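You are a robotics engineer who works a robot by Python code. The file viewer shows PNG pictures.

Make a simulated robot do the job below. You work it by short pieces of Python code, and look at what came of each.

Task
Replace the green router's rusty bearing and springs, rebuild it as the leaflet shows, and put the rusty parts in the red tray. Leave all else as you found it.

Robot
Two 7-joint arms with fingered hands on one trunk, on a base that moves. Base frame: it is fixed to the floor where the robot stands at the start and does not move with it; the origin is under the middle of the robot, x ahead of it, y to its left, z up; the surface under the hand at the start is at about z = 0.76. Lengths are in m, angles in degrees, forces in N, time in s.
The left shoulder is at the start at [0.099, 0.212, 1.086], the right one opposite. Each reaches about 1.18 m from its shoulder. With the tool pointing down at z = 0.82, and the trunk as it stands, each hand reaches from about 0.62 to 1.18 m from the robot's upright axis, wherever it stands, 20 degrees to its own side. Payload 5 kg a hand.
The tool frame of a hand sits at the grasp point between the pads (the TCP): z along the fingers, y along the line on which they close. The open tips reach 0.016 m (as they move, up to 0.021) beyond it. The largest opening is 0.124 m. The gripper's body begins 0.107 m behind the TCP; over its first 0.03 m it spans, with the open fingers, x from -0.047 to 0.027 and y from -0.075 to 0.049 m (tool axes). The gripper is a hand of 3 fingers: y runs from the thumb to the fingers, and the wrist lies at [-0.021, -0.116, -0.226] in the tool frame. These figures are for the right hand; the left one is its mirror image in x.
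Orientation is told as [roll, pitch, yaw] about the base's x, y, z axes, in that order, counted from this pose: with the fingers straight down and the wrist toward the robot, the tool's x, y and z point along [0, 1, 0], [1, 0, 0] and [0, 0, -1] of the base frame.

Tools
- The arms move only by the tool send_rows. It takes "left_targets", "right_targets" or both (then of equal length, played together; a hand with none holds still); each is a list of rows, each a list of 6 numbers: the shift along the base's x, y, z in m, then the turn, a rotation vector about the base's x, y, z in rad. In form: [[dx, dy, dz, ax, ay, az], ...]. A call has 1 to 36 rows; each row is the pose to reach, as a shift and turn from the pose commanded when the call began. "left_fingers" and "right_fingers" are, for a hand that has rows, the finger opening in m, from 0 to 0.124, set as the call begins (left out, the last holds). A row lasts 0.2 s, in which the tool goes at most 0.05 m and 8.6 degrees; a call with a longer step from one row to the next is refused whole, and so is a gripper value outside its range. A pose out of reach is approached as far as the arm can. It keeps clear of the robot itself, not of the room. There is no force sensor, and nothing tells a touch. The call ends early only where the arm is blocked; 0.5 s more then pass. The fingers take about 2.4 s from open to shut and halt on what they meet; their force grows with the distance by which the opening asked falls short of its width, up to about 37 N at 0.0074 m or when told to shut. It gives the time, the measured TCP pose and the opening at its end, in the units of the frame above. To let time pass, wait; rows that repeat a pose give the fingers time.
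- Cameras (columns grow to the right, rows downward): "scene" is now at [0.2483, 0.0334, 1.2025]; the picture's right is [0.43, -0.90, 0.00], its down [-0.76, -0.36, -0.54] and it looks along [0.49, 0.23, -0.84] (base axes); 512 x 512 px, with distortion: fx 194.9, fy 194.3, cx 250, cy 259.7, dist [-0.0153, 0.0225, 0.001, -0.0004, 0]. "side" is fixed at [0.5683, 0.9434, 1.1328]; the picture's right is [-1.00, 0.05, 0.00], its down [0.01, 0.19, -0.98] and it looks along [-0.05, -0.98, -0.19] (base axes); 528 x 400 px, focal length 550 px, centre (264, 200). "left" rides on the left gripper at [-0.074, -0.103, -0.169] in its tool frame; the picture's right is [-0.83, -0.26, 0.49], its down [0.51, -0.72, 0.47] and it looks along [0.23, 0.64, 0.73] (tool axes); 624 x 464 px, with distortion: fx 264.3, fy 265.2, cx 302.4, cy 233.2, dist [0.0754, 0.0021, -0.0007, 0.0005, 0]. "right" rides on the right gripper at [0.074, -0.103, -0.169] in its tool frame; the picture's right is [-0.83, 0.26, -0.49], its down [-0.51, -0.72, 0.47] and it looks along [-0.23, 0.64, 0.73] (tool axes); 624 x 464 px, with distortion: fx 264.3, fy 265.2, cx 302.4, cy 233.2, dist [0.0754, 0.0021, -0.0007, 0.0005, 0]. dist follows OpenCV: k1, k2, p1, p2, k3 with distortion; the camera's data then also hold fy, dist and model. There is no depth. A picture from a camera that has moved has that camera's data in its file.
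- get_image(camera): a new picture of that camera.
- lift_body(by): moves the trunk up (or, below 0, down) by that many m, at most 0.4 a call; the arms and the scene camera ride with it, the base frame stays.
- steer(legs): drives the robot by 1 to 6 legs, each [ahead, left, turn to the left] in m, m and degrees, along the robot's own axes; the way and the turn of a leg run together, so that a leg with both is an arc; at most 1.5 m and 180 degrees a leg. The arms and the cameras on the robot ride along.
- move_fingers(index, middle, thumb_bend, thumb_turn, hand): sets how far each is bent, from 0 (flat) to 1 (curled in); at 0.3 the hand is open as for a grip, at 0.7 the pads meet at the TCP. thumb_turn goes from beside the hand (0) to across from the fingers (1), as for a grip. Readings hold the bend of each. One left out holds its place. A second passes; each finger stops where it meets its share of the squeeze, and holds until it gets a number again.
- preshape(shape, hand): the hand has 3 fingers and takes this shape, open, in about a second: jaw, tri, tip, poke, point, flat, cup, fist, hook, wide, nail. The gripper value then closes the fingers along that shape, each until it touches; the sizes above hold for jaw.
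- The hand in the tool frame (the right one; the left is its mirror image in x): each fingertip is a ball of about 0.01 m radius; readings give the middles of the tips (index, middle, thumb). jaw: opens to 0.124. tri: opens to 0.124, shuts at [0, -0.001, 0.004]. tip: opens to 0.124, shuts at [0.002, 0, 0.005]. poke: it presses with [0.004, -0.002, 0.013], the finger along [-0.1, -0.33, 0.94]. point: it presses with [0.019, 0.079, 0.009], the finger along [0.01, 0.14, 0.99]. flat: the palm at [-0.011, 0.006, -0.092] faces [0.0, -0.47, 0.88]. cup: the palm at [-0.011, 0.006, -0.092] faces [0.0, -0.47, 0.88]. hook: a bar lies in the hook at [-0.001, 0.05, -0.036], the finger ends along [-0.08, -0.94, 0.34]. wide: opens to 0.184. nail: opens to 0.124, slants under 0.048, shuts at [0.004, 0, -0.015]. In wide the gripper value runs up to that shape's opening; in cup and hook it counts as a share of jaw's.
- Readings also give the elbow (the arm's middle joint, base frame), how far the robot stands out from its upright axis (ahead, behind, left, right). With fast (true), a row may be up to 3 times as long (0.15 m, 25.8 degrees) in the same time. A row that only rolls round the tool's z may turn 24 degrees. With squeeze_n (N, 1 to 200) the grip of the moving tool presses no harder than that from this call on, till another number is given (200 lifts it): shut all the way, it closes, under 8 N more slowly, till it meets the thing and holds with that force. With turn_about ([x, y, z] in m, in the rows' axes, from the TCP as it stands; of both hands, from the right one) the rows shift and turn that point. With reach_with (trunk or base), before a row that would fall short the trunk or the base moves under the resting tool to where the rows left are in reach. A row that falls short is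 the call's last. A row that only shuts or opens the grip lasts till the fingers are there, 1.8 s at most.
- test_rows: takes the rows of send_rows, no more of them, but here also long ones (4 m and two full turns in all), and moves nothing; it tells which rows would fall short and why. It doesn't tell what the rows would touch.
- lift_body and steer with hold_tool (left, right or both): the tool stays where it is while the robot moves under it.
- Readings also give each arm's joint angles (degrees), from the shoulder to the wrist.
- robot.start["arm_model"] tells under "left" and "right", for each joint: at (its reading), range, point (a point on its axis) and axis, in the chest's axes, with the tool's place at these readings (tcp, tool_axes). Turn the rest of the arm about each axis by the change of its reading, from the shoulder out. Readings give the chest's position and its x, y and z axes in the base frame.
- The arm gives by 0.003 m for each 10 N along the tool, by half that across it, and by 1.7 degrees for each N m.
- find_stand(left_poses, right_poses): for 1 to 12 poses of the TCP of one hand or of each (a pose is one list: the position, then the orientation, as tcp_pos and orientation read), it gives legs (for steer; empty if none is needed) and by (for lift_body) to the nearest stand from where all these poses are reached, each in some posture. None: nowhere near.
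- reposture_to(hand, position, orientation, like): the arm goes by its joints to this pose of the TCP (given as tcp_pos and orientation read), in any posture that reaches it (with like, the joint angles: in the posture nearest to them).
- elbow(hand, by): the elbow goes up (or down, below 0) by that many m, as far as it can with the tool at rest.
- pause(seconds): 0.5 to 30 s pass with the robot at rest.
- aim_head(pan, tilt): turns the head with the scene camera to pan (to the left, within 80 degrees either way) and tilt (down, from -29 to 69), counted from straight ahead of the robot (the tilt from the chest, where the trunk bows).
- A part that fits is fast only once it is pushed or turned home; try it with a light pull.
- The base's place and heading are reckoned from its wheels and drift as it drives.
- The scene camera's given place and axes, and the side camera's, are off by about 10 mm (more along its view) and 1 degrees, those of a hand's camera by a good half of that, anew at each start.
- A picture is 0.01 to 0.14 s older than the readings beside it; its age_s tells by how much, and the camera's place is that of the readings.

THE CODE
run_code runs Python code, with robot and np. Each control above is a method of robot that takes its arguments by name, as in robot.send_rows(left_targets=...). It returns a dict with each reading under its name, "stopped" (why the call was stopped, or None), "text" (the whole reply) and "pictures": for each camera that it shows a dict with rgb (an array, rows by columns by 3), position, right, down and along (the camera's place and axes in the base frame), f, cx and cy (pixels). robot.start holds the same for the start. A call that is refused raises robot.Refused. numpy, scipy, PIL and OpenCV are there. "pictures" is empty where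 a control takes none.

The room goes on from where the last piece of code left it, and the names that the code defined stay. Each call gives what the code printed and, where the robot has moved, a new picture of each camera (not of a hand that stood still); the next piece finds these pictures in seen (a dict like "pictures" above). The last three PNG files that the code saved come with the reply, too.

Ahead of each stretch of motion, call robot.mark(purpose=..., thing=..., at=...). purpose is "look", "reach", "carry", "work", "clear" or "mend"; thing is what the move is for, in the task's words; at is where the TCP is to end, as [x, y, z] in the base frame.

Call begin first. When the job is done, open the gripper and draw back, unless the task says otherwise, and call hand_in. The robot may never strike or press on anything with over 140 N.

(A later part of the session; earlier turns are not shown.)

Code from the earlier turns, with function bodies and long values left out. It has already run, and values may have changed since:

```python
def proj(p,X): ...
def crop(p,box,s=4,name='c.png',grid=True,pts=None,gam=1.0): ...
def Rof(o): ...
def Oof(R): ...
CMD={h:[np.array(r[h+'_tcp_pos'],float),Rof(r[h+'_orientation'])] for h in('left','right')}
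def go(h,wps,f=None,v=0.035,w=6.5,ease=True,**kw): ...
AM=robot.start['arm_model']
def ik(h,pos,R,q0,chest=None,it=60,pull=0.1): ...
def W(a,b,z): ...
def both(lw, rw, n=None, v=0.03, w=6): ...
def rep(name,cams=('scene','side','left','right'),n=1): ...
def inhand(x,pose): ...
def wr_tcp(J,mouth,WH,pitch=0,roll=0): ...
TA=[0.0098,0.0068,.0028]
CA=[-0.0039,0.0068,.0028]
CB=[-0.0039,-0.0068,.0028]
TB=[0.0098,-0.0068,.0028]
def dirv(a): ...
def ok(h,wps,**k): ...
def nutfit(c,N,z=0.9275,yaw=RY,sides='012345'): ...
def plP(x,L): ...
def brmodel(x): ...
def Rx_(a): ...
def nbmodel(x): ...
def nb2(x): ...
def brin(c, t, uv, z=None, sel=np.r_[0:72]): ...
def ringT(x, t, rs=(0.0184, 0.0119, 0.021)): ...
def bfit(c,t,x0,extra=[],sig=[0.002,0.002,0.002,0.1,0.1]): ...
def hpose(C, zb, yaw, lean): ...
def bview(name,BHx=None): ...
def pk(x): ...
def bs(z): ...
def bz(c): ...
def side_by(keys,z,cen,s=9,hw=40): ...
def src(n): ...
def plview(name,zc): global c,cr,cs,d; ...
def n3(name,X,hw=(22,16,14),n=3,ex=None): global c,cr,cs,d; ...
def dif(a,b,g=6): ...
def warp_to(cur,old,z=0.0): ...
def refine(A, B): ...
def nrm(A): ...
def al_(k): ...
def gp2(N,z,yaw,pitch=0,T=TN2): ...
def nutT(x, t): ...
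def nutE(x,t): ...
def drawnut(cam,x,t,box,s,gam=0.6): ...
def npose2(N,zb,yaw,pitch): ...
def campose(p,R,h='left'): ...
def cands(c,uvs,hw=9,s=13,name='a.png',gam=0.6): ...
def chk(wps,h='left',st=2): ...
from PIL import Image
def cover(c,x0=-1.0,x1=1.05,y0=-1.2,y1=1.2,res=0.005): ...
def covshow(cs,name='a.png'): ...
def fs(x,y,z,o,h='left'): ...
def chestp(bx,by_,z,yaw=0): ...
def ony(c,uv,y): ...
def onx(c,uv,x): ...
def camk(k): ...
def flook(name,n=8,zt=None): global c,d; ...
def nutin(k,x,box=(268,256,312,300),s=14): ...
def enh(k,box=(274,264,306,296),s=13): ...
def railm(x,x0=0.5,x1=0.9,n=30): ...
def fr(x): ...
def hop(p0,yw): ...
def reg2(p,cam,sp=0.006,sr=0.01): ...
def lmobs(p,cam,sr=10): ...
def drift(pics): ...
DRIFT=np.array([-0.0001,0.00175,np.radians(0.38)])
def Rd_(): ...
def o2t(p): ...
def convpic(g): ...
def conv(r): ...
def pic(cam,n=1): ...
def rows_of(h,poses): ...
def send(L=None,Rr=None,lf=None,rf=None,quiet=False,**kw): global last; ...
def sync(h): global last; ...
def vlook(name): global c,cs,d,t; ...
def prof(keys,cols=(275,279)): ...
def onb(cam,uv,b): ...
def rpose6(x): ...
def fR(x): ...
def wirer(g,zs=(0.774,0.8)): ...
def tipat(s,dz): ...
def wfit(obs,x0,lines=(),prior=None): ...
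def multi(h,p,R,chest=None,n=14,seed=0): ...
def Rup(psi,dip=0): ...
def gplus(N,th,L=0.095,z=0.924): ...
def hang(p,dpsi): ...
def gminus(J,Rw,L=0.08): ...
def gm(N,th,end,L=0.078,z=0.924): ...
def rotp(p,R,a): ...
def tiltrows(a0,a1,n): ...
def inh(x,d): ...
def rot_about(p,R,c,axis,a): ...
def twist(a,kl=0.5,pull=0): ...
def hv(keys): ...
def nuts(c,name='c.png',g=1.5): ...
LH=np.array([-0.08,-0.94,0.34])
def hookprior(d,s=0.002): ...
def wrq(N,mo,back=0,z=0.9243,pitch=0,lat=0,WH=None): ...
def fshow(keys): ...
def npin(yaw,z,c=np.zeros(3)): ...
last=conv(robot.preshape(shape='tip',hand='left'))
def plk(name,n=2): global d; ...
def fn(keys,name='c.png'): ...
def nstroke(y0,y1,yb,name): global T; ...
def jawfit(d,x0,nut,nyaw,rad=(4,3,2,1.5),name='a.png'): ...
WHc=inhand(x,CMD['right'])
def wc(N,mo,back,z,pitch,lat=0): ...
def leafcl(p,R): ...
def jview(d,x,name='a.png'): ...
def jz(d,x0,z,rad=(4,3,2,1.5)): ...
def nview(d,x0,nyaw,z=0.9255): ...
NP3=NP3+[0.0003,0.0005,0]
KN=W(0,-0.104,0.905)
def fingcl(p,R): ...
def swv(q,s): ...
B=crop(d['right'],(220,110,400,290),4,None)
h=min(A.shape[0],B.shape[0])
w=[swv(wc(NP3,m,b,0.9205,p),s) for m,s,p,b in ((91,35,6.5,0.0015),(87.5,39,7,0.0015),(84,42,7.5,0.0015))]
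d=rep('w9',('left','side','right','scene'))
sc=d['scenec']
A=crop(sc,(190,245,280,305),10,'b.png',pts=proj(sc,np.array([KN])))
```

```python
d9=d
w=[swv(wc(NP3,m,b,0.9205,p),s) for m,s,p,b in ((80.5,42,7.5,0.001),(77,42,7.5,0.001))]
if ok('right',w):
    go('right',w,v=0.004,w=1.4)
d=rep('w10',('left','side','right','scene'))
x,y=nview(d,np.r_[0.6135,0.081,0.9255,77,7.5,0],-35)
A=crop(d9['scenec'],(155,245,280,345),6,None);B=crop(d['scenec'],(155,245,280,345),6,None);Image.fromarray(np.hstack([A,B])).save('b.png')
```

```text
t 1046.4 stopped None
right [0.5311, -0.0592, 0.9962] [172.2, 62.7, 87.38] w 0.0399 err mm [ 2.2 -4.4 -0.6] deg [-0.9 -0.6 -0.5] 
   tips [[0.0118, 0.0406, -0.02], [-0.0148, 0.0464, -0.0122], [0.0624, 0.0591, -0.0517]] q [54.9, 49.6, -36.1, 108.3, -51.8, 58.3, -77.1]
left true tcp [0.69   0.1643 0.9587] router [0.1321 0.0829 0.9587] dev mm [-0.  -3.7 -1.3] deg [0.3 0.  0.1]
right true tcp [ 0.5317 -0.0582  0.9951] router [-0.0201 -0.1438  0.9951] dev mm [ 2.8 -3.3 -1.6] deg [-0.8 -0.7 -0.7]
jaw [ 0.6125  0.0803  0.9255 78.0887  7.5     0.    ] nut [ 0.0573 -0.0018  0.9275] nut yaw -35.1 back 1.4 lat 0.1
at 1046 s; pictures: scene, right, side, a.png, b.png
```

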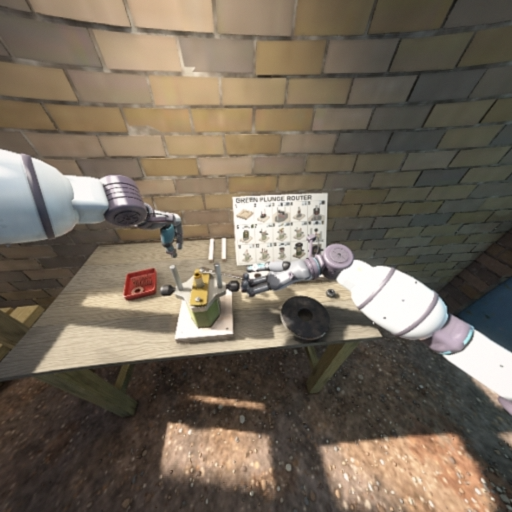

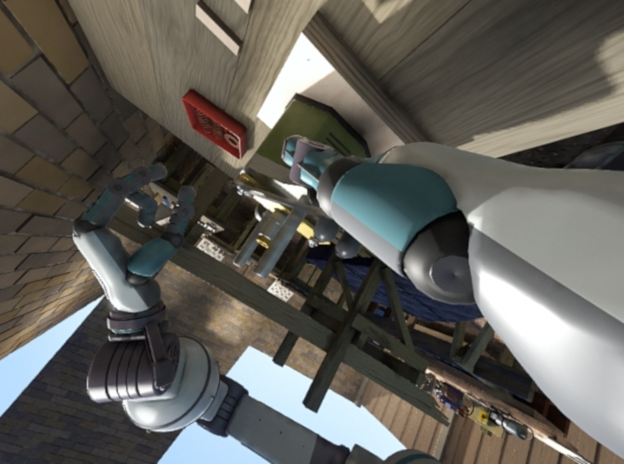

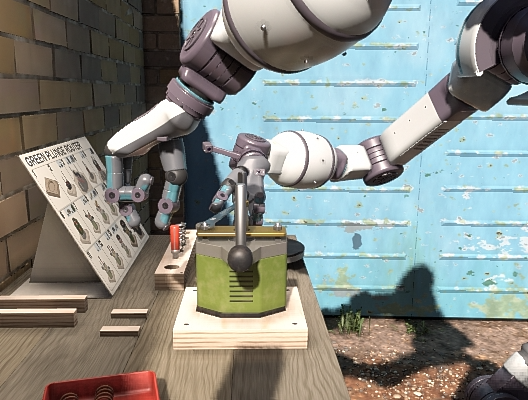

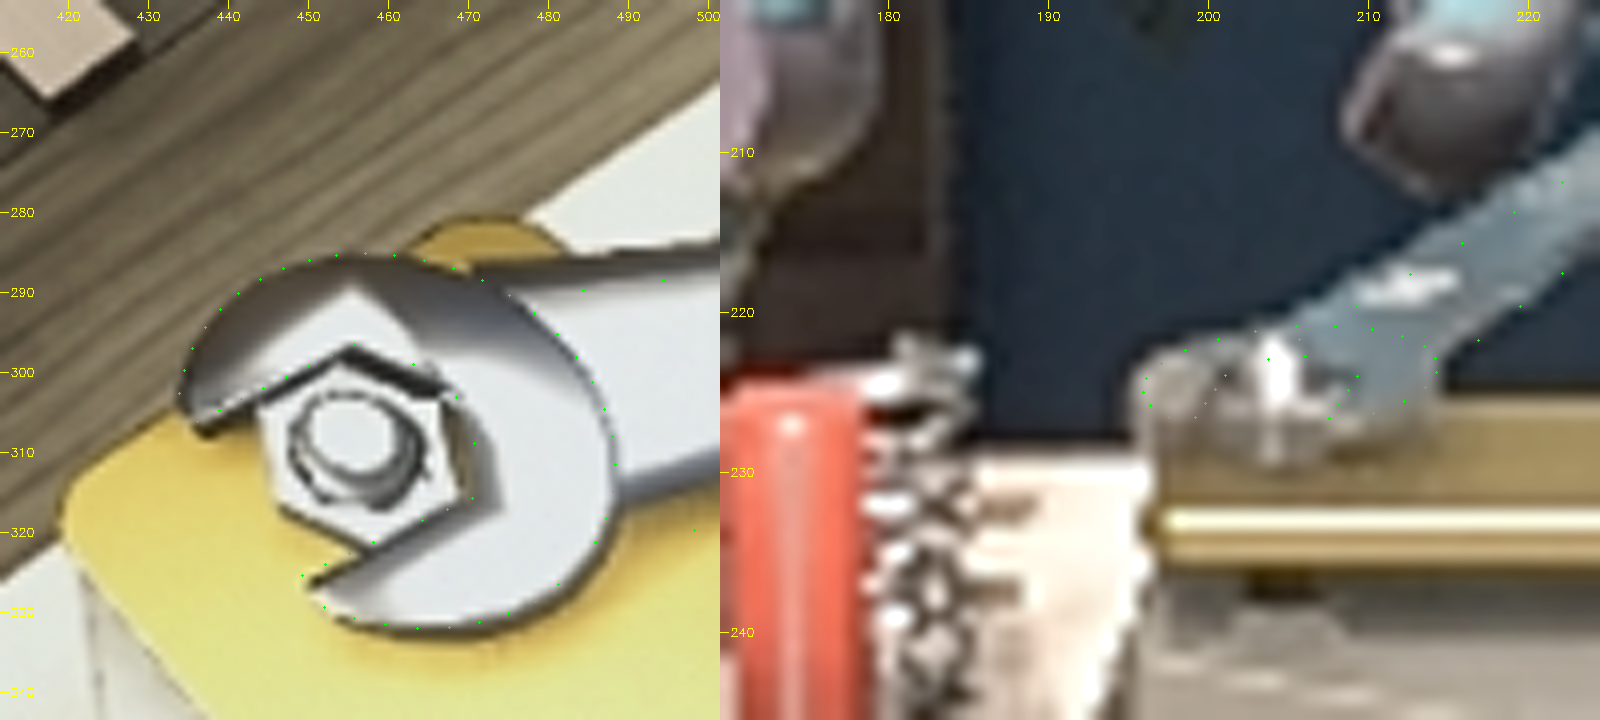

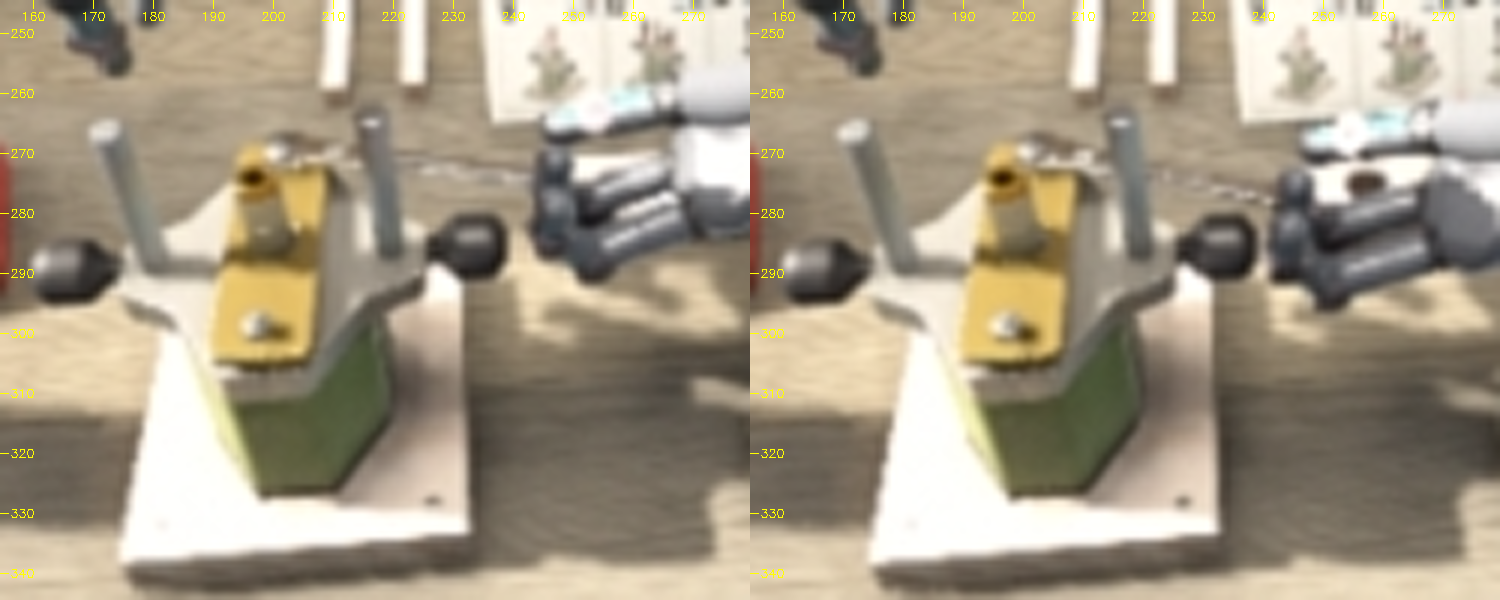

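```python
import linecache,re
d10=d
w=[swv(wc(NP3,m,b,0.9205,p),s) for m,s,p,b in ((74,43,7.8,0.001),)]
if ok('right',w):
    go('right',w,v=0.003,w=1.0)
d=rep('w11',('left','side','right','scene'))
x,y=nview(d,np.r_[0.6125,0.0803,0.9255,75,7.5,0],-37)
A=crop(d10['leftc'],(410,270,500,345),8,None);B=crop(d['leftc'],(410,270,500,345),8,None);Image.fromarray(np.hstack([A,B])).save('b.png')
A=crop(d10['scenec'],(155,245,280,345),6,None);B=crop(d['scenec'],(155,245,280,345),6,None);Image.fromarray(np.hstack([A,B])).save('c.png')
```

```text
t 1048.1 stopped None
right [0.5268, -0.0565, 0.9978] [170.6, 62.9, 83.68] w 0.0399 err mm [ 4.8 -6.5  0.2] deg [-0.8 -1.3 -0.8] 
   tips [[0.0122, 0.042, -0.0192], [-0.0148, 0.0464, -0.0122], [0.0624, 0.0591, -0.0517]] q [53.9, 50.5, -35.8, 110.5, -53.2, 55.1, -76.2]
left true tcp [0.6908 0.1644 0.9573] router [0.1329 0.083  0.9573] dev mm [ 0.8 -3.6 -2.7] deg [0.2 0.  0.1]
right true tcp [ 0.5287 -0.0551  0.998 ] router [-0.0232 -0.1408  0.998 ] dev mm [ 6.7 -5.1  0.4] deg [-0.8 -1.4 -0.7]
jaw [ 0.6118  0.0817  0.9255 81.9252  7.5     0.    ] nut [ 0.0561 -0.0026  0.9275] nut yaw -32.3 back -0.8 lat 0.0
at 1048 s; pictures: scene, right, side, a.png, b.png, c.png
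```

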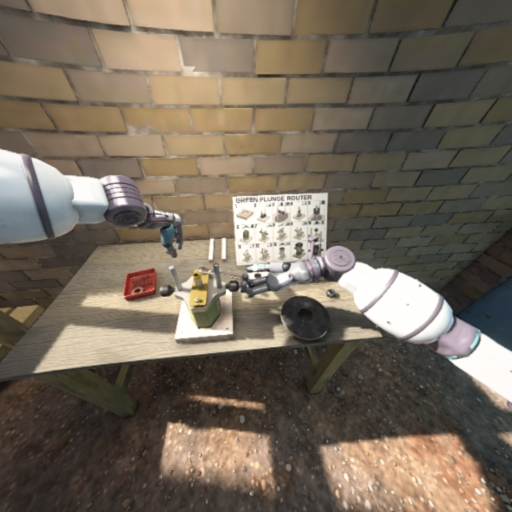

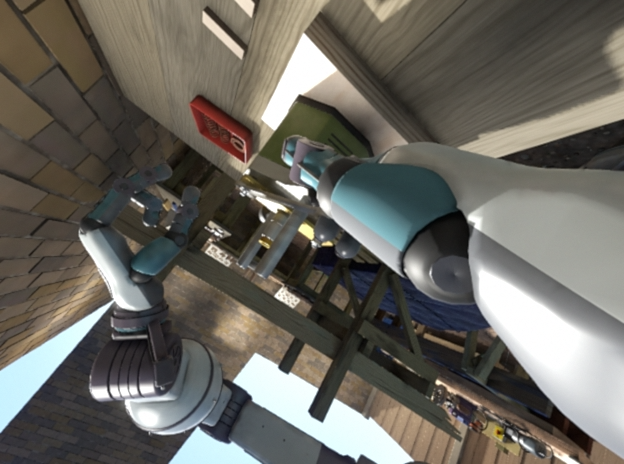

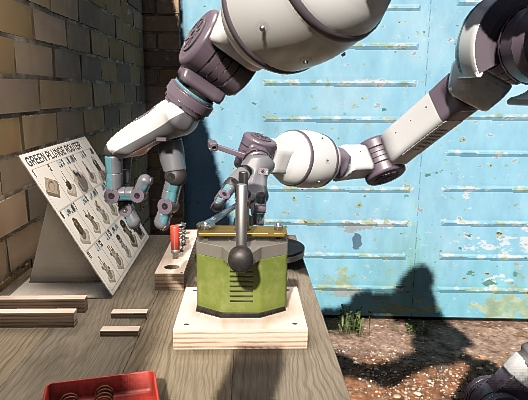

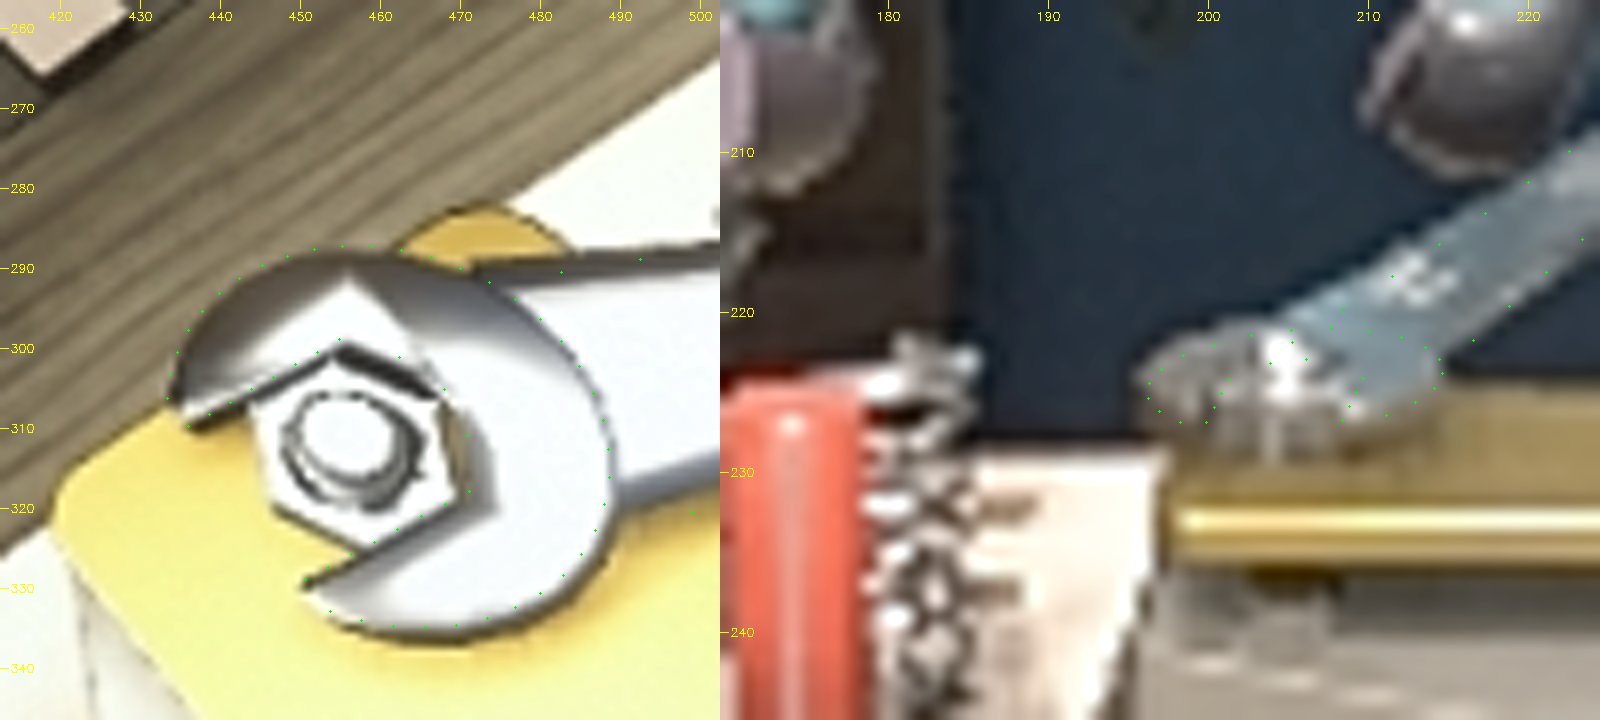

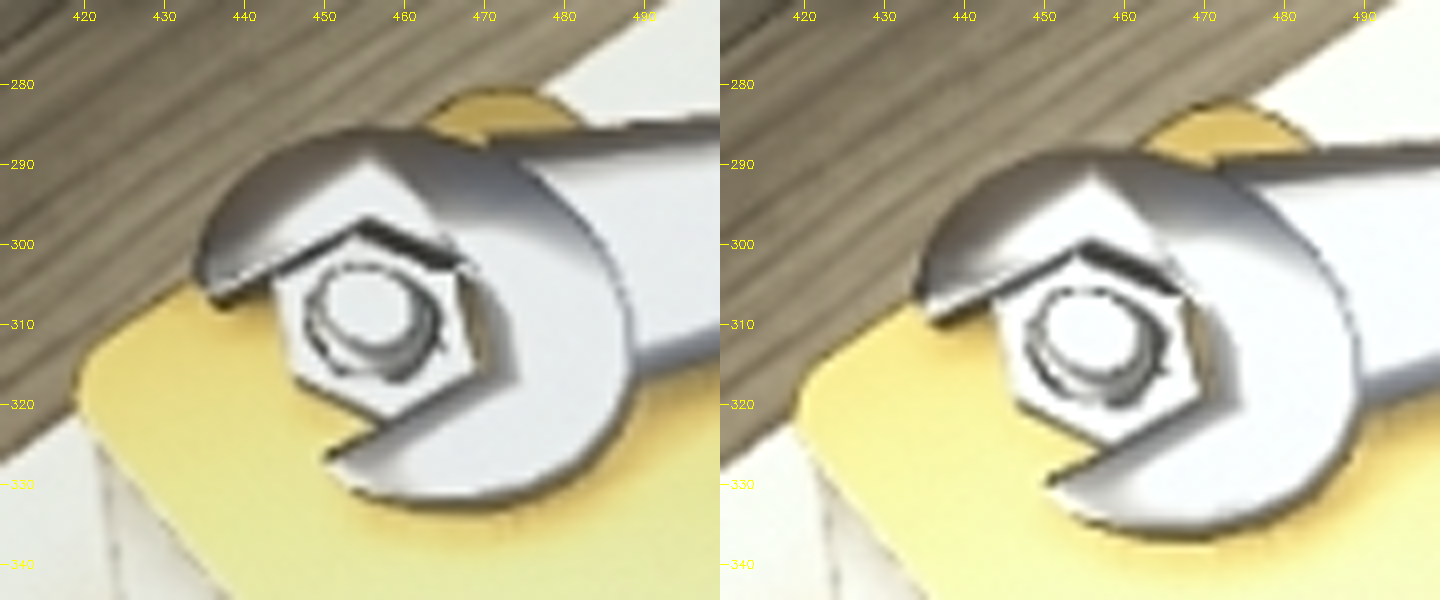

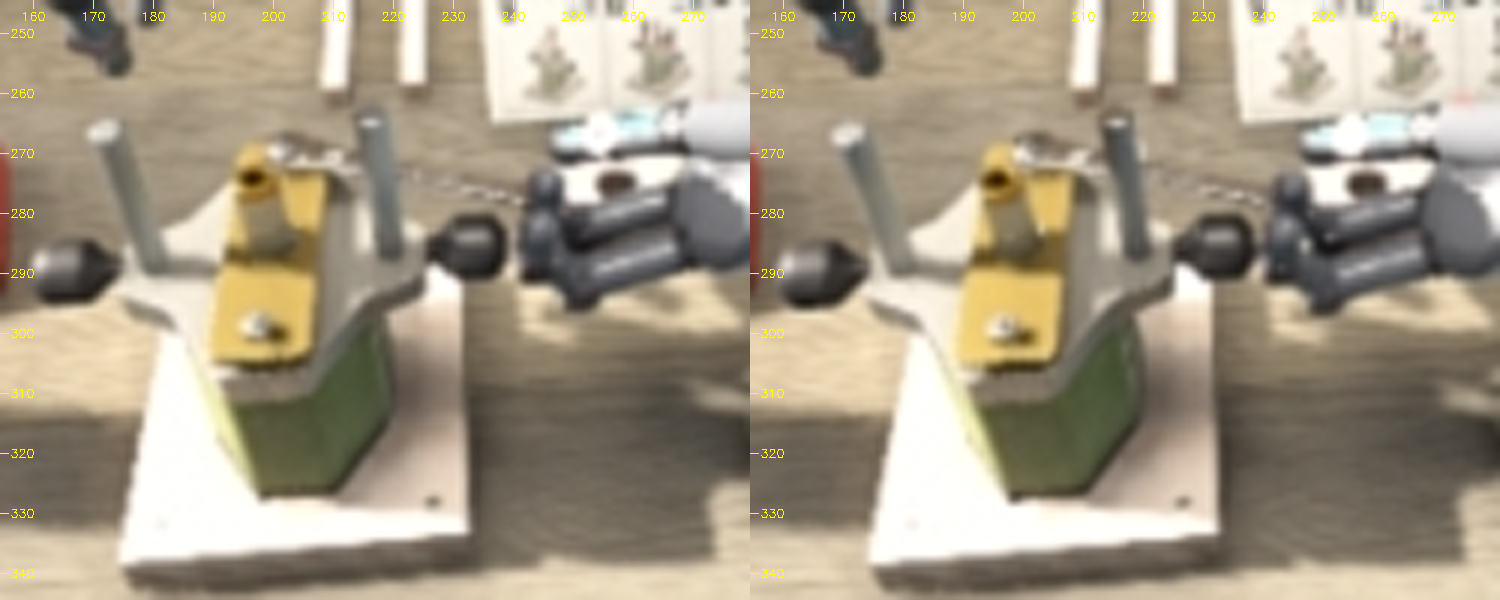

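```python
w=[swv(wc(NP3,m,b,z,p),s) for m,s,p,b,z in ((79,43,7.8,0.001,0.9210),(82,43,7.8,0.003,0.9220),(83,43,7.8,0.012,0.9235),(83,43,7.8,0.024,0.926),(83,43,7.8,0.034,0.934))]
robot.mark(purpose='clear',thing='wrench (off the far nut)',at=w[-1][0].tolist())
if ok('right',w):
    go('right',w,v=0.006,w=2.0)
d=rep('w12',('left','side','right','scene'))
y=nutfit(d['leftc'],W(0.058,-0.002,0),yaw=-34)
A=crop(d['leftc'],(400,230,624,380),4,None);B=crop(d['sidec'],(180,180,300,280),6,None);Image.fromarray(np.hstack([A[:600],B[:600]])).save('b.png')
```

```text
t 1050.9 stopped None
right [0.5402, -0.0962, 1.0113] [173.8, 62.5, 95.88] w 0.0399 err mm [ 0.2 -0.7  0.2] deg [-0.3  0.1 -0.4] 
   tips [[0.0122, 0.042, -0.0192], [-0.0148, 0.0464, -0.0122], [0.0624, 0.0591, -0.0517]] q [58.5, 49.2, -34.9, 101.7, -46.8, 70.7, -79.9]
left true tcp [0.6893 0.1651 0.9582] router [0.1314 0.0837 0.9582] dev mm [-0.7 -2.9 -1.8] deg [ 0.1 -0.1  0.1]
right true tcp [ 0.5403 -0.0953  1.0109] router [-0.0105 -0.1807  1.0109] dev mm [ 0.4  0.2 -0.2] deg [-0.1  0.1 -0.5]
fit n [3, 2, 6, 6, 4, 6] med px 0.36
nut [ 0.057  -0.0022  0.9275] -37.984278112954314
at 1052 s; pictures: scene, right, side, b.png
```

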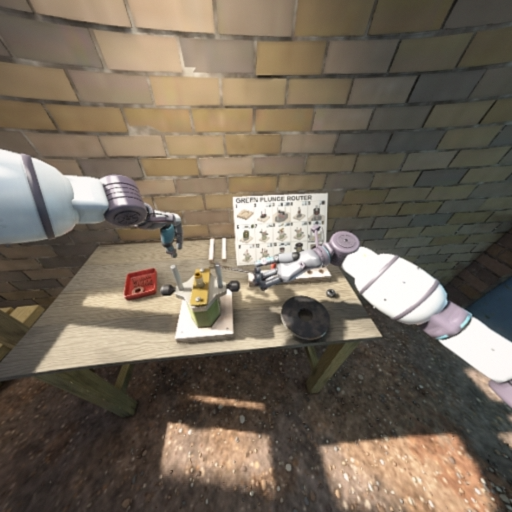

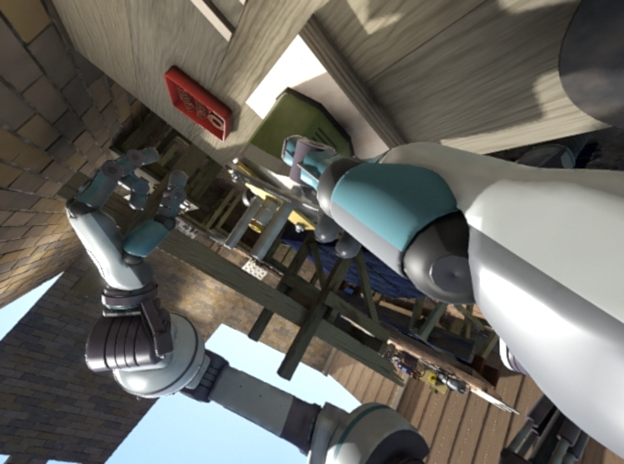

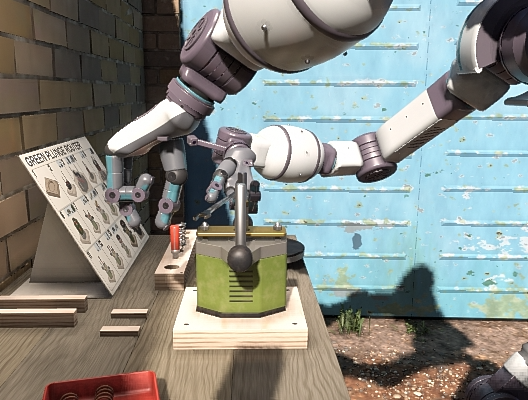

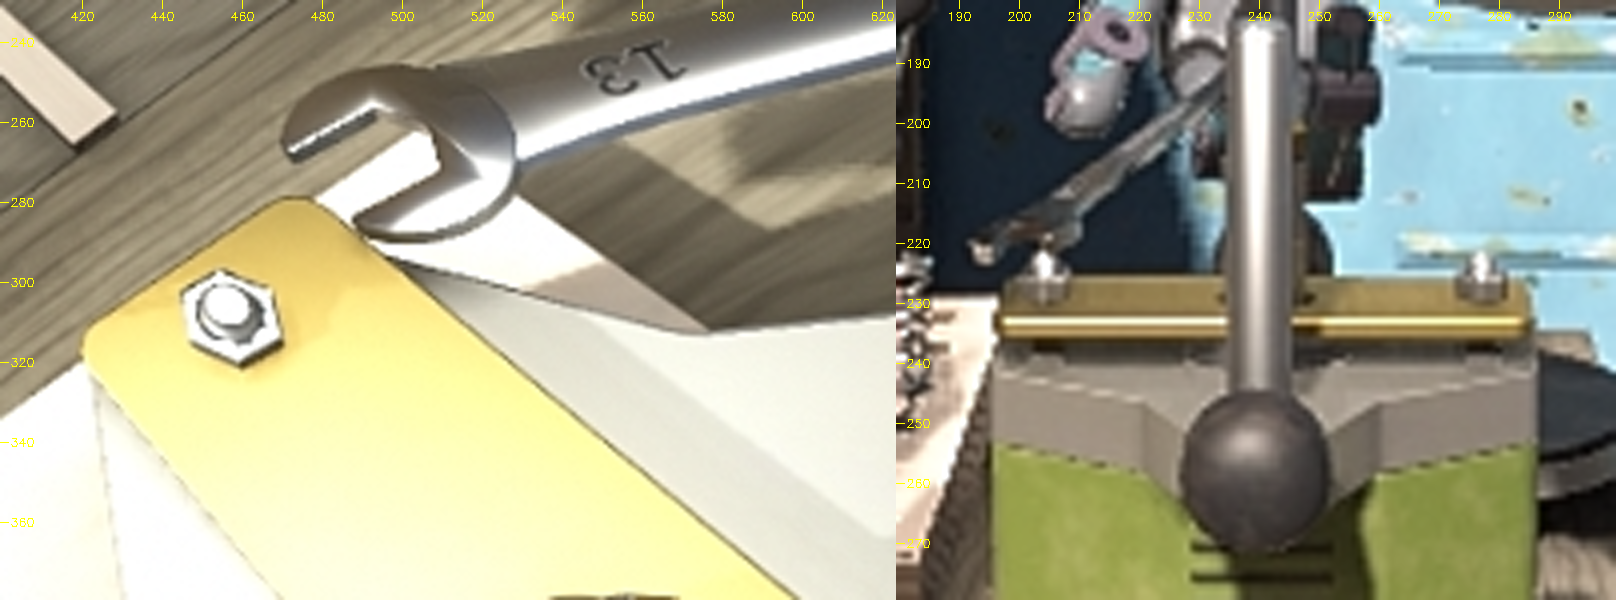

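```python
print(TA,CA,CB,TB)
crop(d['leftc'],(460,235,560,300),14,'a.png',gam=1.0)
crop(d['sidec'],(185,190,240,232),24,'b.png',gam=0.7)
crop(d['rightc'],(220,140,340,230),10,'c.png',gam=0.7)
```

```text
[0.0098, 0.0068, 0.0028] [-0.0039, 0.0068, 0.0028] [-0.0039, -0.0068, 0.0028] [0.0098, -0.0068, 0.0028]
at 1052 s; pictures: a.png, b.png, c.png
```

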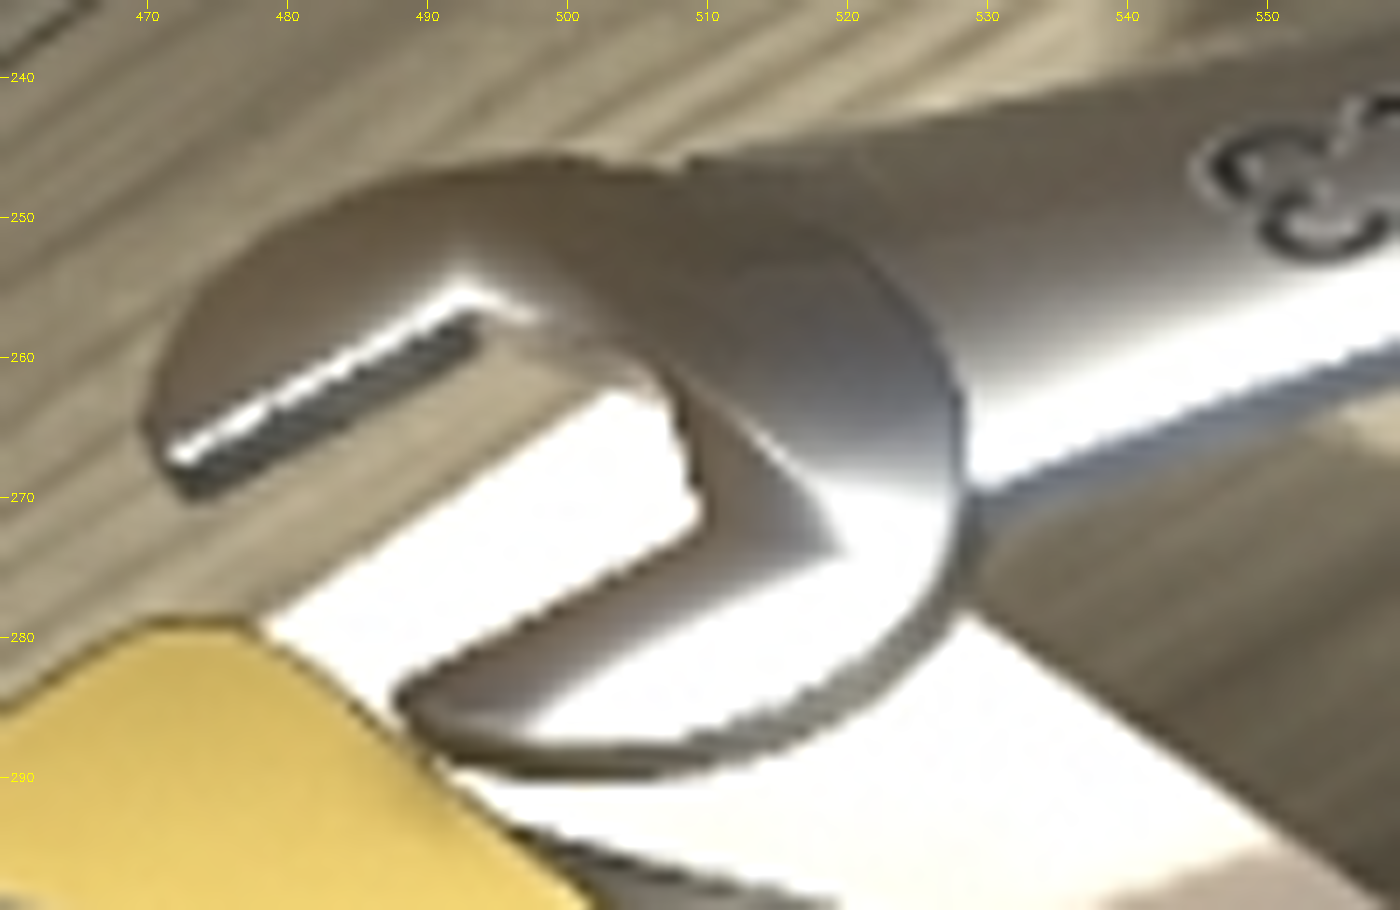

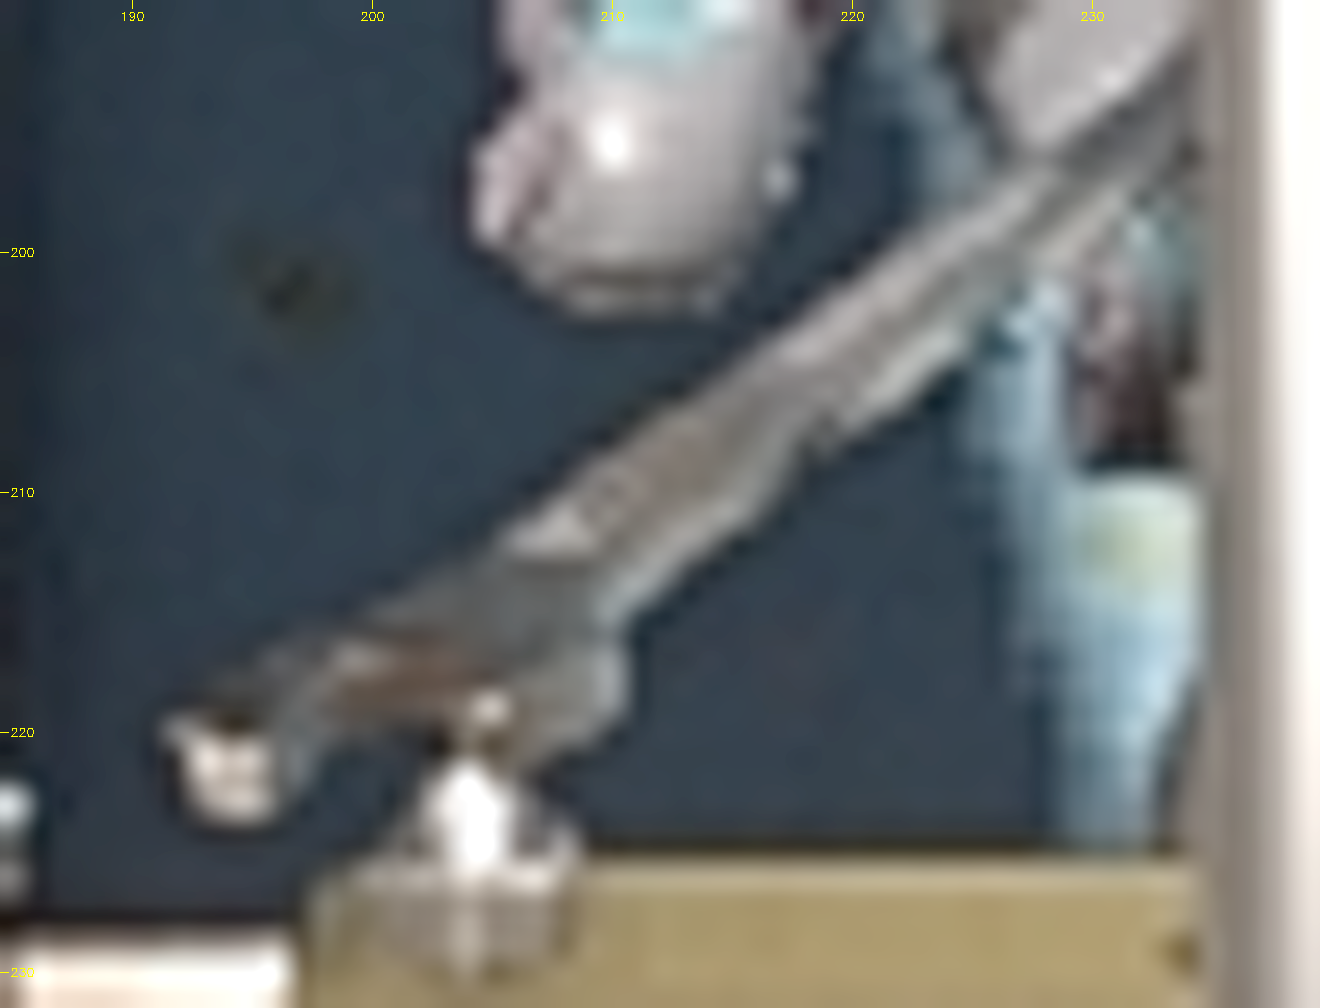

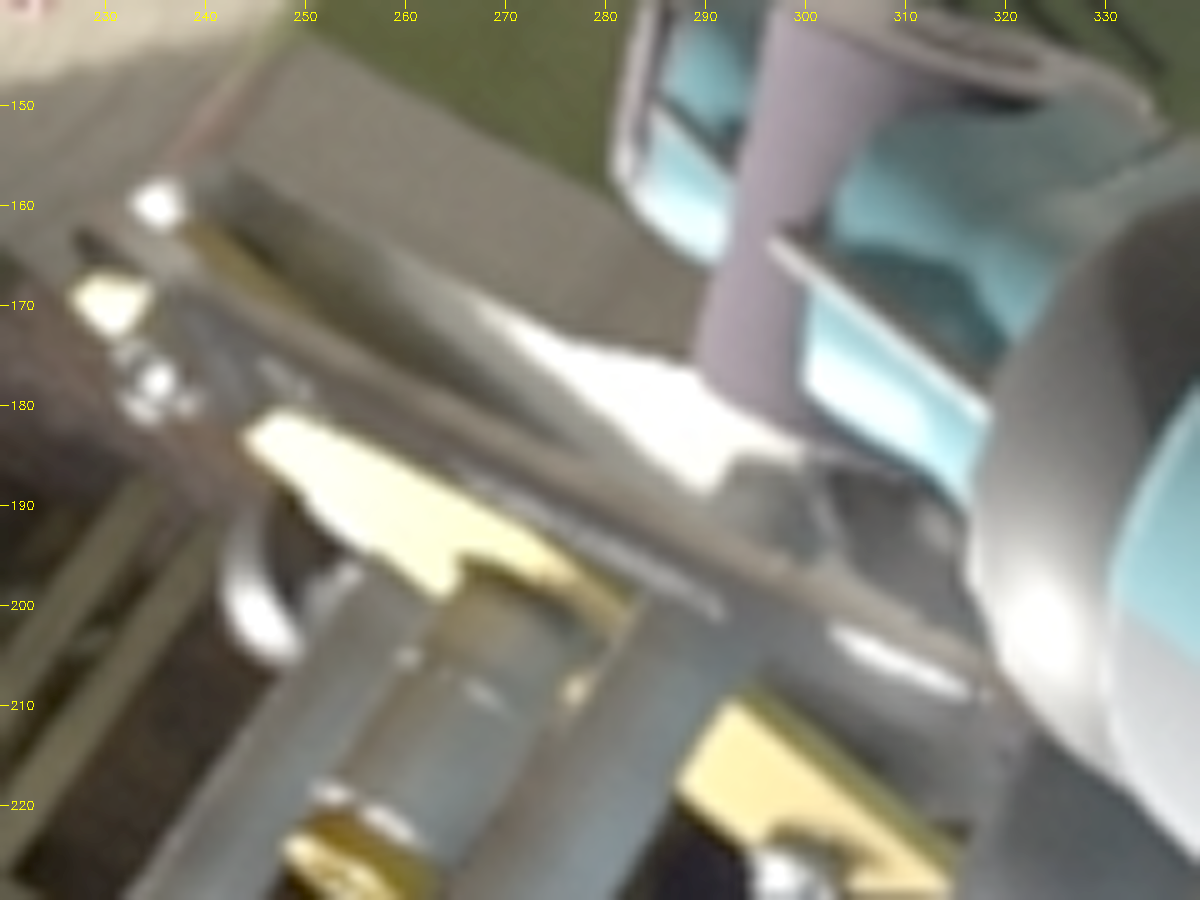

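```python
cl,csd=d['leftc'],d['sidec']
x12=wfit([(cl,(472.3,267.7),TB,.5),(cl,(493,256.7),CB,.5),(cl,(509.5,272.5),CA,.5),(cl,(488,284.3),TA,.5),(csd,(195.5,220.3),TB,.5),(csd,(204,218.3),TA,.5)],np.r_[0.615,0.047,0.934,80,8,0],prior=hookprior(d))
jview(d,x12);inh(x12,d)
WH2=inhand(x12,CMD['right']);print(WH2, np.degrees(np.arccos(WH2[1][:,2]@LH/np.linalg.norm(LH))), WH2[1].T@LH, WHc[1].T@LH)
print(AM['right']['range'],AM['left']['range'])
```

```text
[ 0.6169  0.0467  0.9289 80.5583 11.0948  8.0882] [-0.7  0.8 -0.8 -0.6  1.  -1.4 -1.3 -1.   4.4  0.3  3.2  1.9 -1.3  0.2 -0.2]
left ring [-0.2758 -0.0814 -0.0008] mid [-0.2033 -0.064   0.0141] n [ 0.15  0.18 -0.97] u [0.95 0.23 0.2 ]
right ring [ 0.011   0.0496 -0.0205] mid [0.0547 0.0922 0.0247] n [ 0.28 -0.82  0.5 ] u [0.58 0.56 0.59]
(array([0.0999, 0.1348, 0.0689]), array([[ 0.3497, -0.8949,  0.2772],
       [ 0.5738, -0.0293, -0.8185],
       [ 0.7405,  0.4453,  0.5033]])) 23.691075800592795 [-0.3156  0.2505  0.9183] [-0.2963  0.1172  0.9508]
[[-66.0, 170.0], [-23.0, 147.0], [-147.0, 147.0], [2.0, 144.0], [-164.0, 164.0], [-115.0, 115.0], [-172.0, 172.0]] [[-66.0, 170.0], [-23.0, 147.0], [-147.0, 147.0], [2.0, 144.0], [-164.0, 164.0], [-115.0, 115.0], [-172.0, 172.0]]
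at 1052 s; pictures: a.png
```

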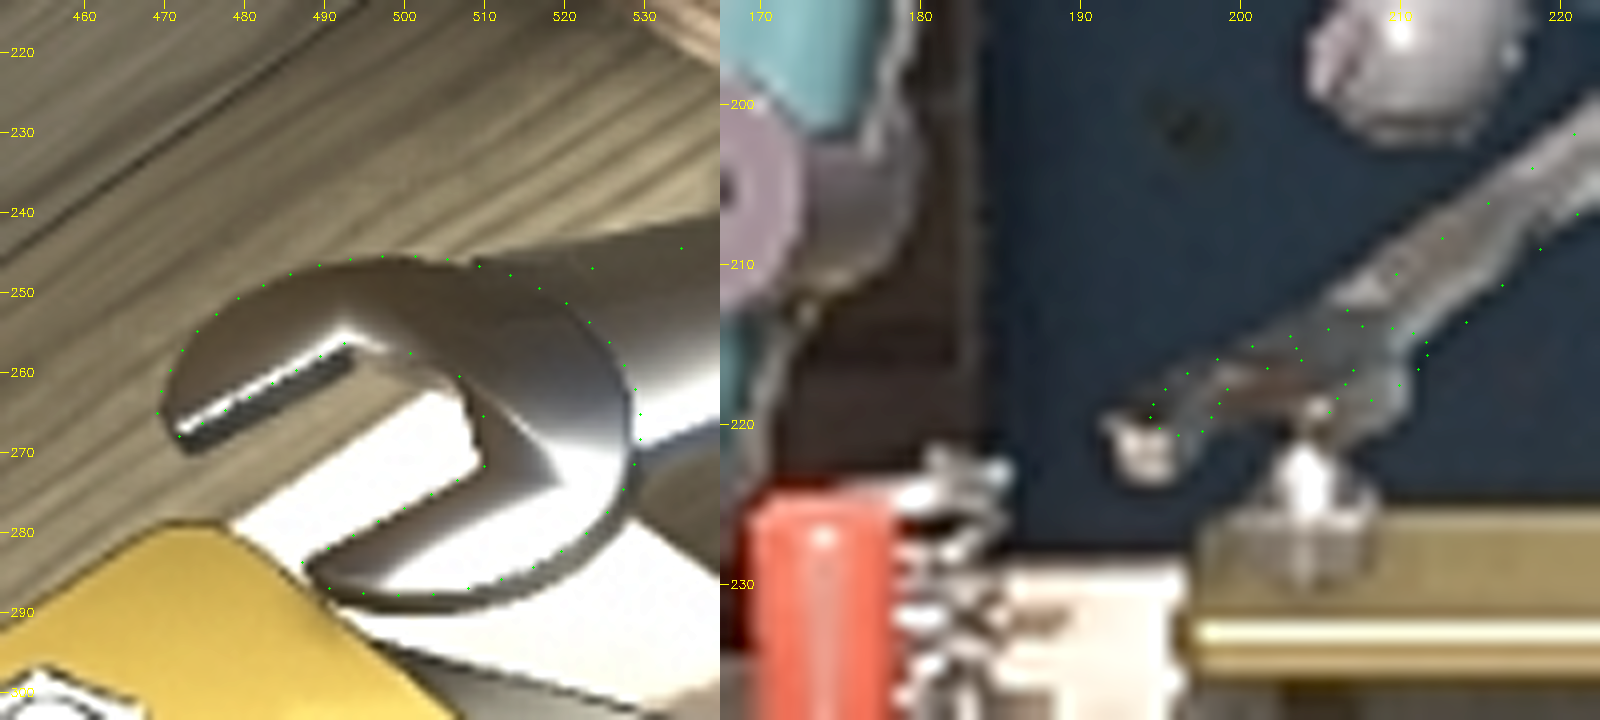

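```python
def wc2(N,mo,back,z,pitch,lat=0,roll=0,WH=None): return wr_tcp(np.r_[N[:2],z]-dirv(mo)*back+dirv(mo+90)*lat,mo,WH2 if WH is None else WH,pitch,roll)
NN2=W(-0.0578,0.0004,0)
cp0=np.array(last['chest position']);cR0=np.array(last['chest axes']).T;print(cp0,last['right_joint angles'],last['left_joint angles'])
for dx in (-0.1,-0.2,-0.3,-0.4):
  for smax in (0,25):
    q=np.array(last['right_joint angles']);o=[]
    for m in (78,60,45,30,15,5):
        p,R=swv(wc2(NN2,m,0,0.924,6),smax*(78-m)/73)
        q,e,mg,pts=ik('right',p,R,q,(cp0+[dx,0,0],cR0));o.append((m,round(e,3),round(mg)))
    print(dx,smax,[(a,float(b),c) for a,b,c in o],q.round(0),pts[3].round(2),pts[5].round(2),np.round(Oof(R)))
```

```text
[-0.035  -0.0002  1.2379] [58.5, 49.2, -34.9, 101.7, -46.8, 70.7, -79.9] [-44.4, 133.1, 61.7, 108.1, 63.1, -49.2, 61.9]
-0.1 0 [(78, 0.0, 37), (60, 0.0, 20), (45, 0.0, 9), (30, 0.0, 3), (15, 0.0, 1), (5, 0.071, 0)] [  -9.  -23.  -29.  137. -164.   41.  -61.] [-0.35 -0.01  0.86] [0.08 0.02 0.96] [154.  61.   4.]
-0.1 25 [(78, 0.0, 37), (60, 0.0, 22), (45, 0.0, 13), (30, 0.0, 6), (15, 0.0, 3), (5, 0.0, 3)] [  18.   -2.  -27.  141. -159.   65.  -37.] [-0.17 -0.18  0.75] [ 0.16 -0.05  1.02] [143.  67.  18.]
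-0.2 0 [(78, 0.0, 44), (60, 0.0, 33), (45, 0.0, 21), (30, 0.0, 14), (15, 0.0, 1), (5, 0.059, 0)] [  10.  -23.  -21.  129. -164.   45.  -51.] [-0.32 -0.01  0.8 ] [0.09 0.01 0.96] [154.  61.   4.]
-0.2 25 [(78, 0.0, 44), (60, 0.0, 37), (45, 0.0, 26), (30, 0.0, 18), (15, 0.0, 15), (5, 0.0, 10)] [  34.    8.  -29.  130. -154.   59.  -24.] [-0.13 -0.26  0.76] [ 0.16 -0.05  1.02] [143.  67.  18.]
-0.3 0 [(78, 0.0, 37), (60, 0.0, 49), (45, 0.0, 35), (30, 0.0, 26), (15, 0.0, 3), (5, 0.04, 0)] [  25.  -23.  -15.  118. -164.   46.  -45.] [-0.3  -0.02  0.79] [0.1  0.01 0.97] [154.  61.   4.]
-0.3 25 [(78, 0.0, 37), (60, 0.0, 53), (45, 0.0, 41), (30, 0.0, 32), (15, 0.0, 28), (5, 0.0, 15)] [  49.   16.  -35.  117. -149.   51.  -16.] [-0.12 -0.32  0.81] [ 0.16 -0.05  1.02] [143.  67.  18.]
-0.4 0 [(78, 0.0, 27), (60, 0.0, 56), (45, 0.0, 51), (30, 0.0, 36), (15, 0.0, 6), (5, 0.027, 0)] [  38.  -23.   -9.  105. -164.   44.  -43.] [-0.3  -0.02  0.8 ] [0.1  0.02 0.98] [154.  61.   4.]
-0.4 25 [(78, 0.0, 27), (60, 0.0, 52), (45, 0.0, 58), (30, 0.0, 48), (15, 0.0, 39), (5, 0.0, 23)] [  65.   22.  -45.  103. -141.   39.  -10.] [-0.12 -0.36  0.88] [ 0.16 -0.05  1.02] [143.  67.  18.]
at 1052 s; pictures: none, as the robot has not moved
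```

```python
OBN=(np.array([0.56,0.19,0.972]),Rof([0,0,-18]))
wl=[(np.array([0.66,0.197,0.975]),Rof([0,0,-14])),OBN]
wr=[wr_tcp([0.606,0.005,0.947],80,WH2,10,5),wr_tcp([0.58,-0.010,0.952],80,WH2,9.5,4),wr_tcp([0.525,-0.010,0.952],79,WH2,8.5,2),wr_tcp([0.495,0.01,0.946],78,WH2,8,1),wc2(NN2,78,0.036,0.938,7)]
print(ok('left',wl),ok('right',wr))
```

```text
True True
at 1055 s; pictures: scene, side
```

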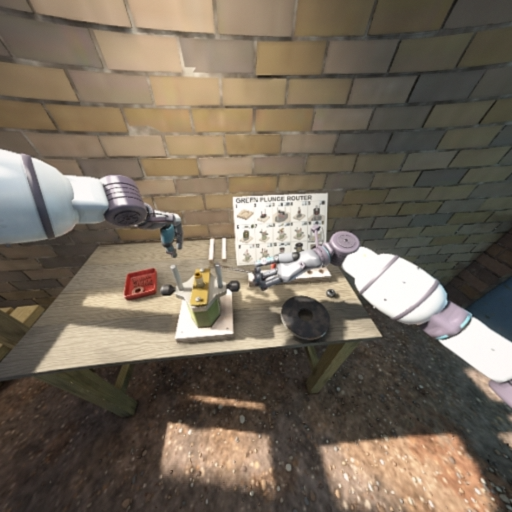

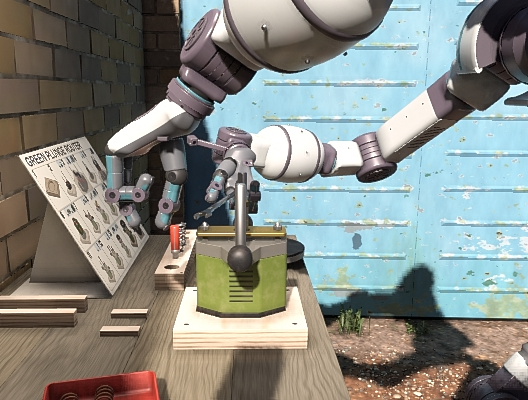

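```python
robot.mark(purpose='carry',thing='wrench (to the near M8 nut)',at=wr[-1][0].tolist())
L_,R_=both(wl,wr,v=0.02,w=4)
send(L_,R_)
last=conv(robot.steer(legs=[[-0.30,0,0]],hold_tool='both'));print(last['stopped'],last['robot x, y, heading'],last['chest position'],last['left_tcp_pos'],last['right_tcp_pos'],last['left_joint angles'],last['right_joint angles'])
PIV=np.array([0.555,0.085,0])
def redrift(cams=('scene','left','right')):
    global DRIFT
    x=drift([(pic(c,2),c) for c in cams]);DRIFT=DRIFT+x;print('DRIFT',DRIFT)
    global last
    last=conv(robot.get_image(camera='side'));sync('left');sync('right')
r0=robot.get_image(camera='side');print([k for k in r0])
x=drift([(pic(c,2),c) for c in ('scene','left','right')])
```

```text
t 1058.3 stopped None
left [0.5566, 0.1889, 0.9741] [0.1, -0.2, -18.02] w 0.0217 err mm [-3.4 -1.1  2.1] deg [ 0.  -0.2 -0. ] 
   tips [[-0.0025, 0.0206, 0.0046], [0.0127, -0.0039, -0.0554], [0.0003, -0.022, 0.0045]] q [-39.3, 120.4, 59.3, 127.4, 58.9, -51.9, 61.5]
right [0.3963, -0.0884, 1.0077] [154.7, 62.0, 77.88] w 0.0399 err mm [-2.2  0.2  0.9] deg [-0.3  0.2 -0.2] 
   tips [[0.0122, 0.042, -0.0192], [-0.0148, 0.0464, -0.0122], [0.0624, 0.0591, -0.0517]] q [41.2, 60.9, -28.8, 122.9, -47.3, 57.3, -89.0]
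stopped in leg 1: the robot was blocked (the scanner: something stands in the base's way); the commanded pose is now the measured one [-0.0878, 0.0023, -0.0] [-0.0336, -0.0006, 1.2385] [0.5564, 0.189, 0.9736] [0.3966, -0.0885, 1.0074] [-39.3, 120.4, 59.3, 127.4, 58.9, -51.9, 61.5] [41.2, 60.9, -28.8, 122.8, -47.3, 57.3, -89.0]
['stopped', 'text', 'taken', 'pictures']
Traceback (most recent call last):
  File "code500", line 12, in <module>
    x=drift([(pic(c,2),c) for c in ('scene','left','right')])
  File "code371", line 19, in drift
    sol=least_squares(f,np.zeros(3+6*len(D)),x_scale=0.001,loss='soft_l1');print([len(q[1]) for q in D],'drift mm',(sol.x[:2]*1e3).round(2),'deg',np.degrees(sol.x[2]).round(3));return sol.x[:3]
  File "code371", line 16, in f
    y=x[3+6*i:9+6*i];Xo=(X-PIV-np.r_[x[:2],0])@Rz+PIV
                         ~^~~~
ValueError: operands could not be broadcast together with shapes (0,) (3,)
at 1060 s; pictures: scene, right, left, side
```

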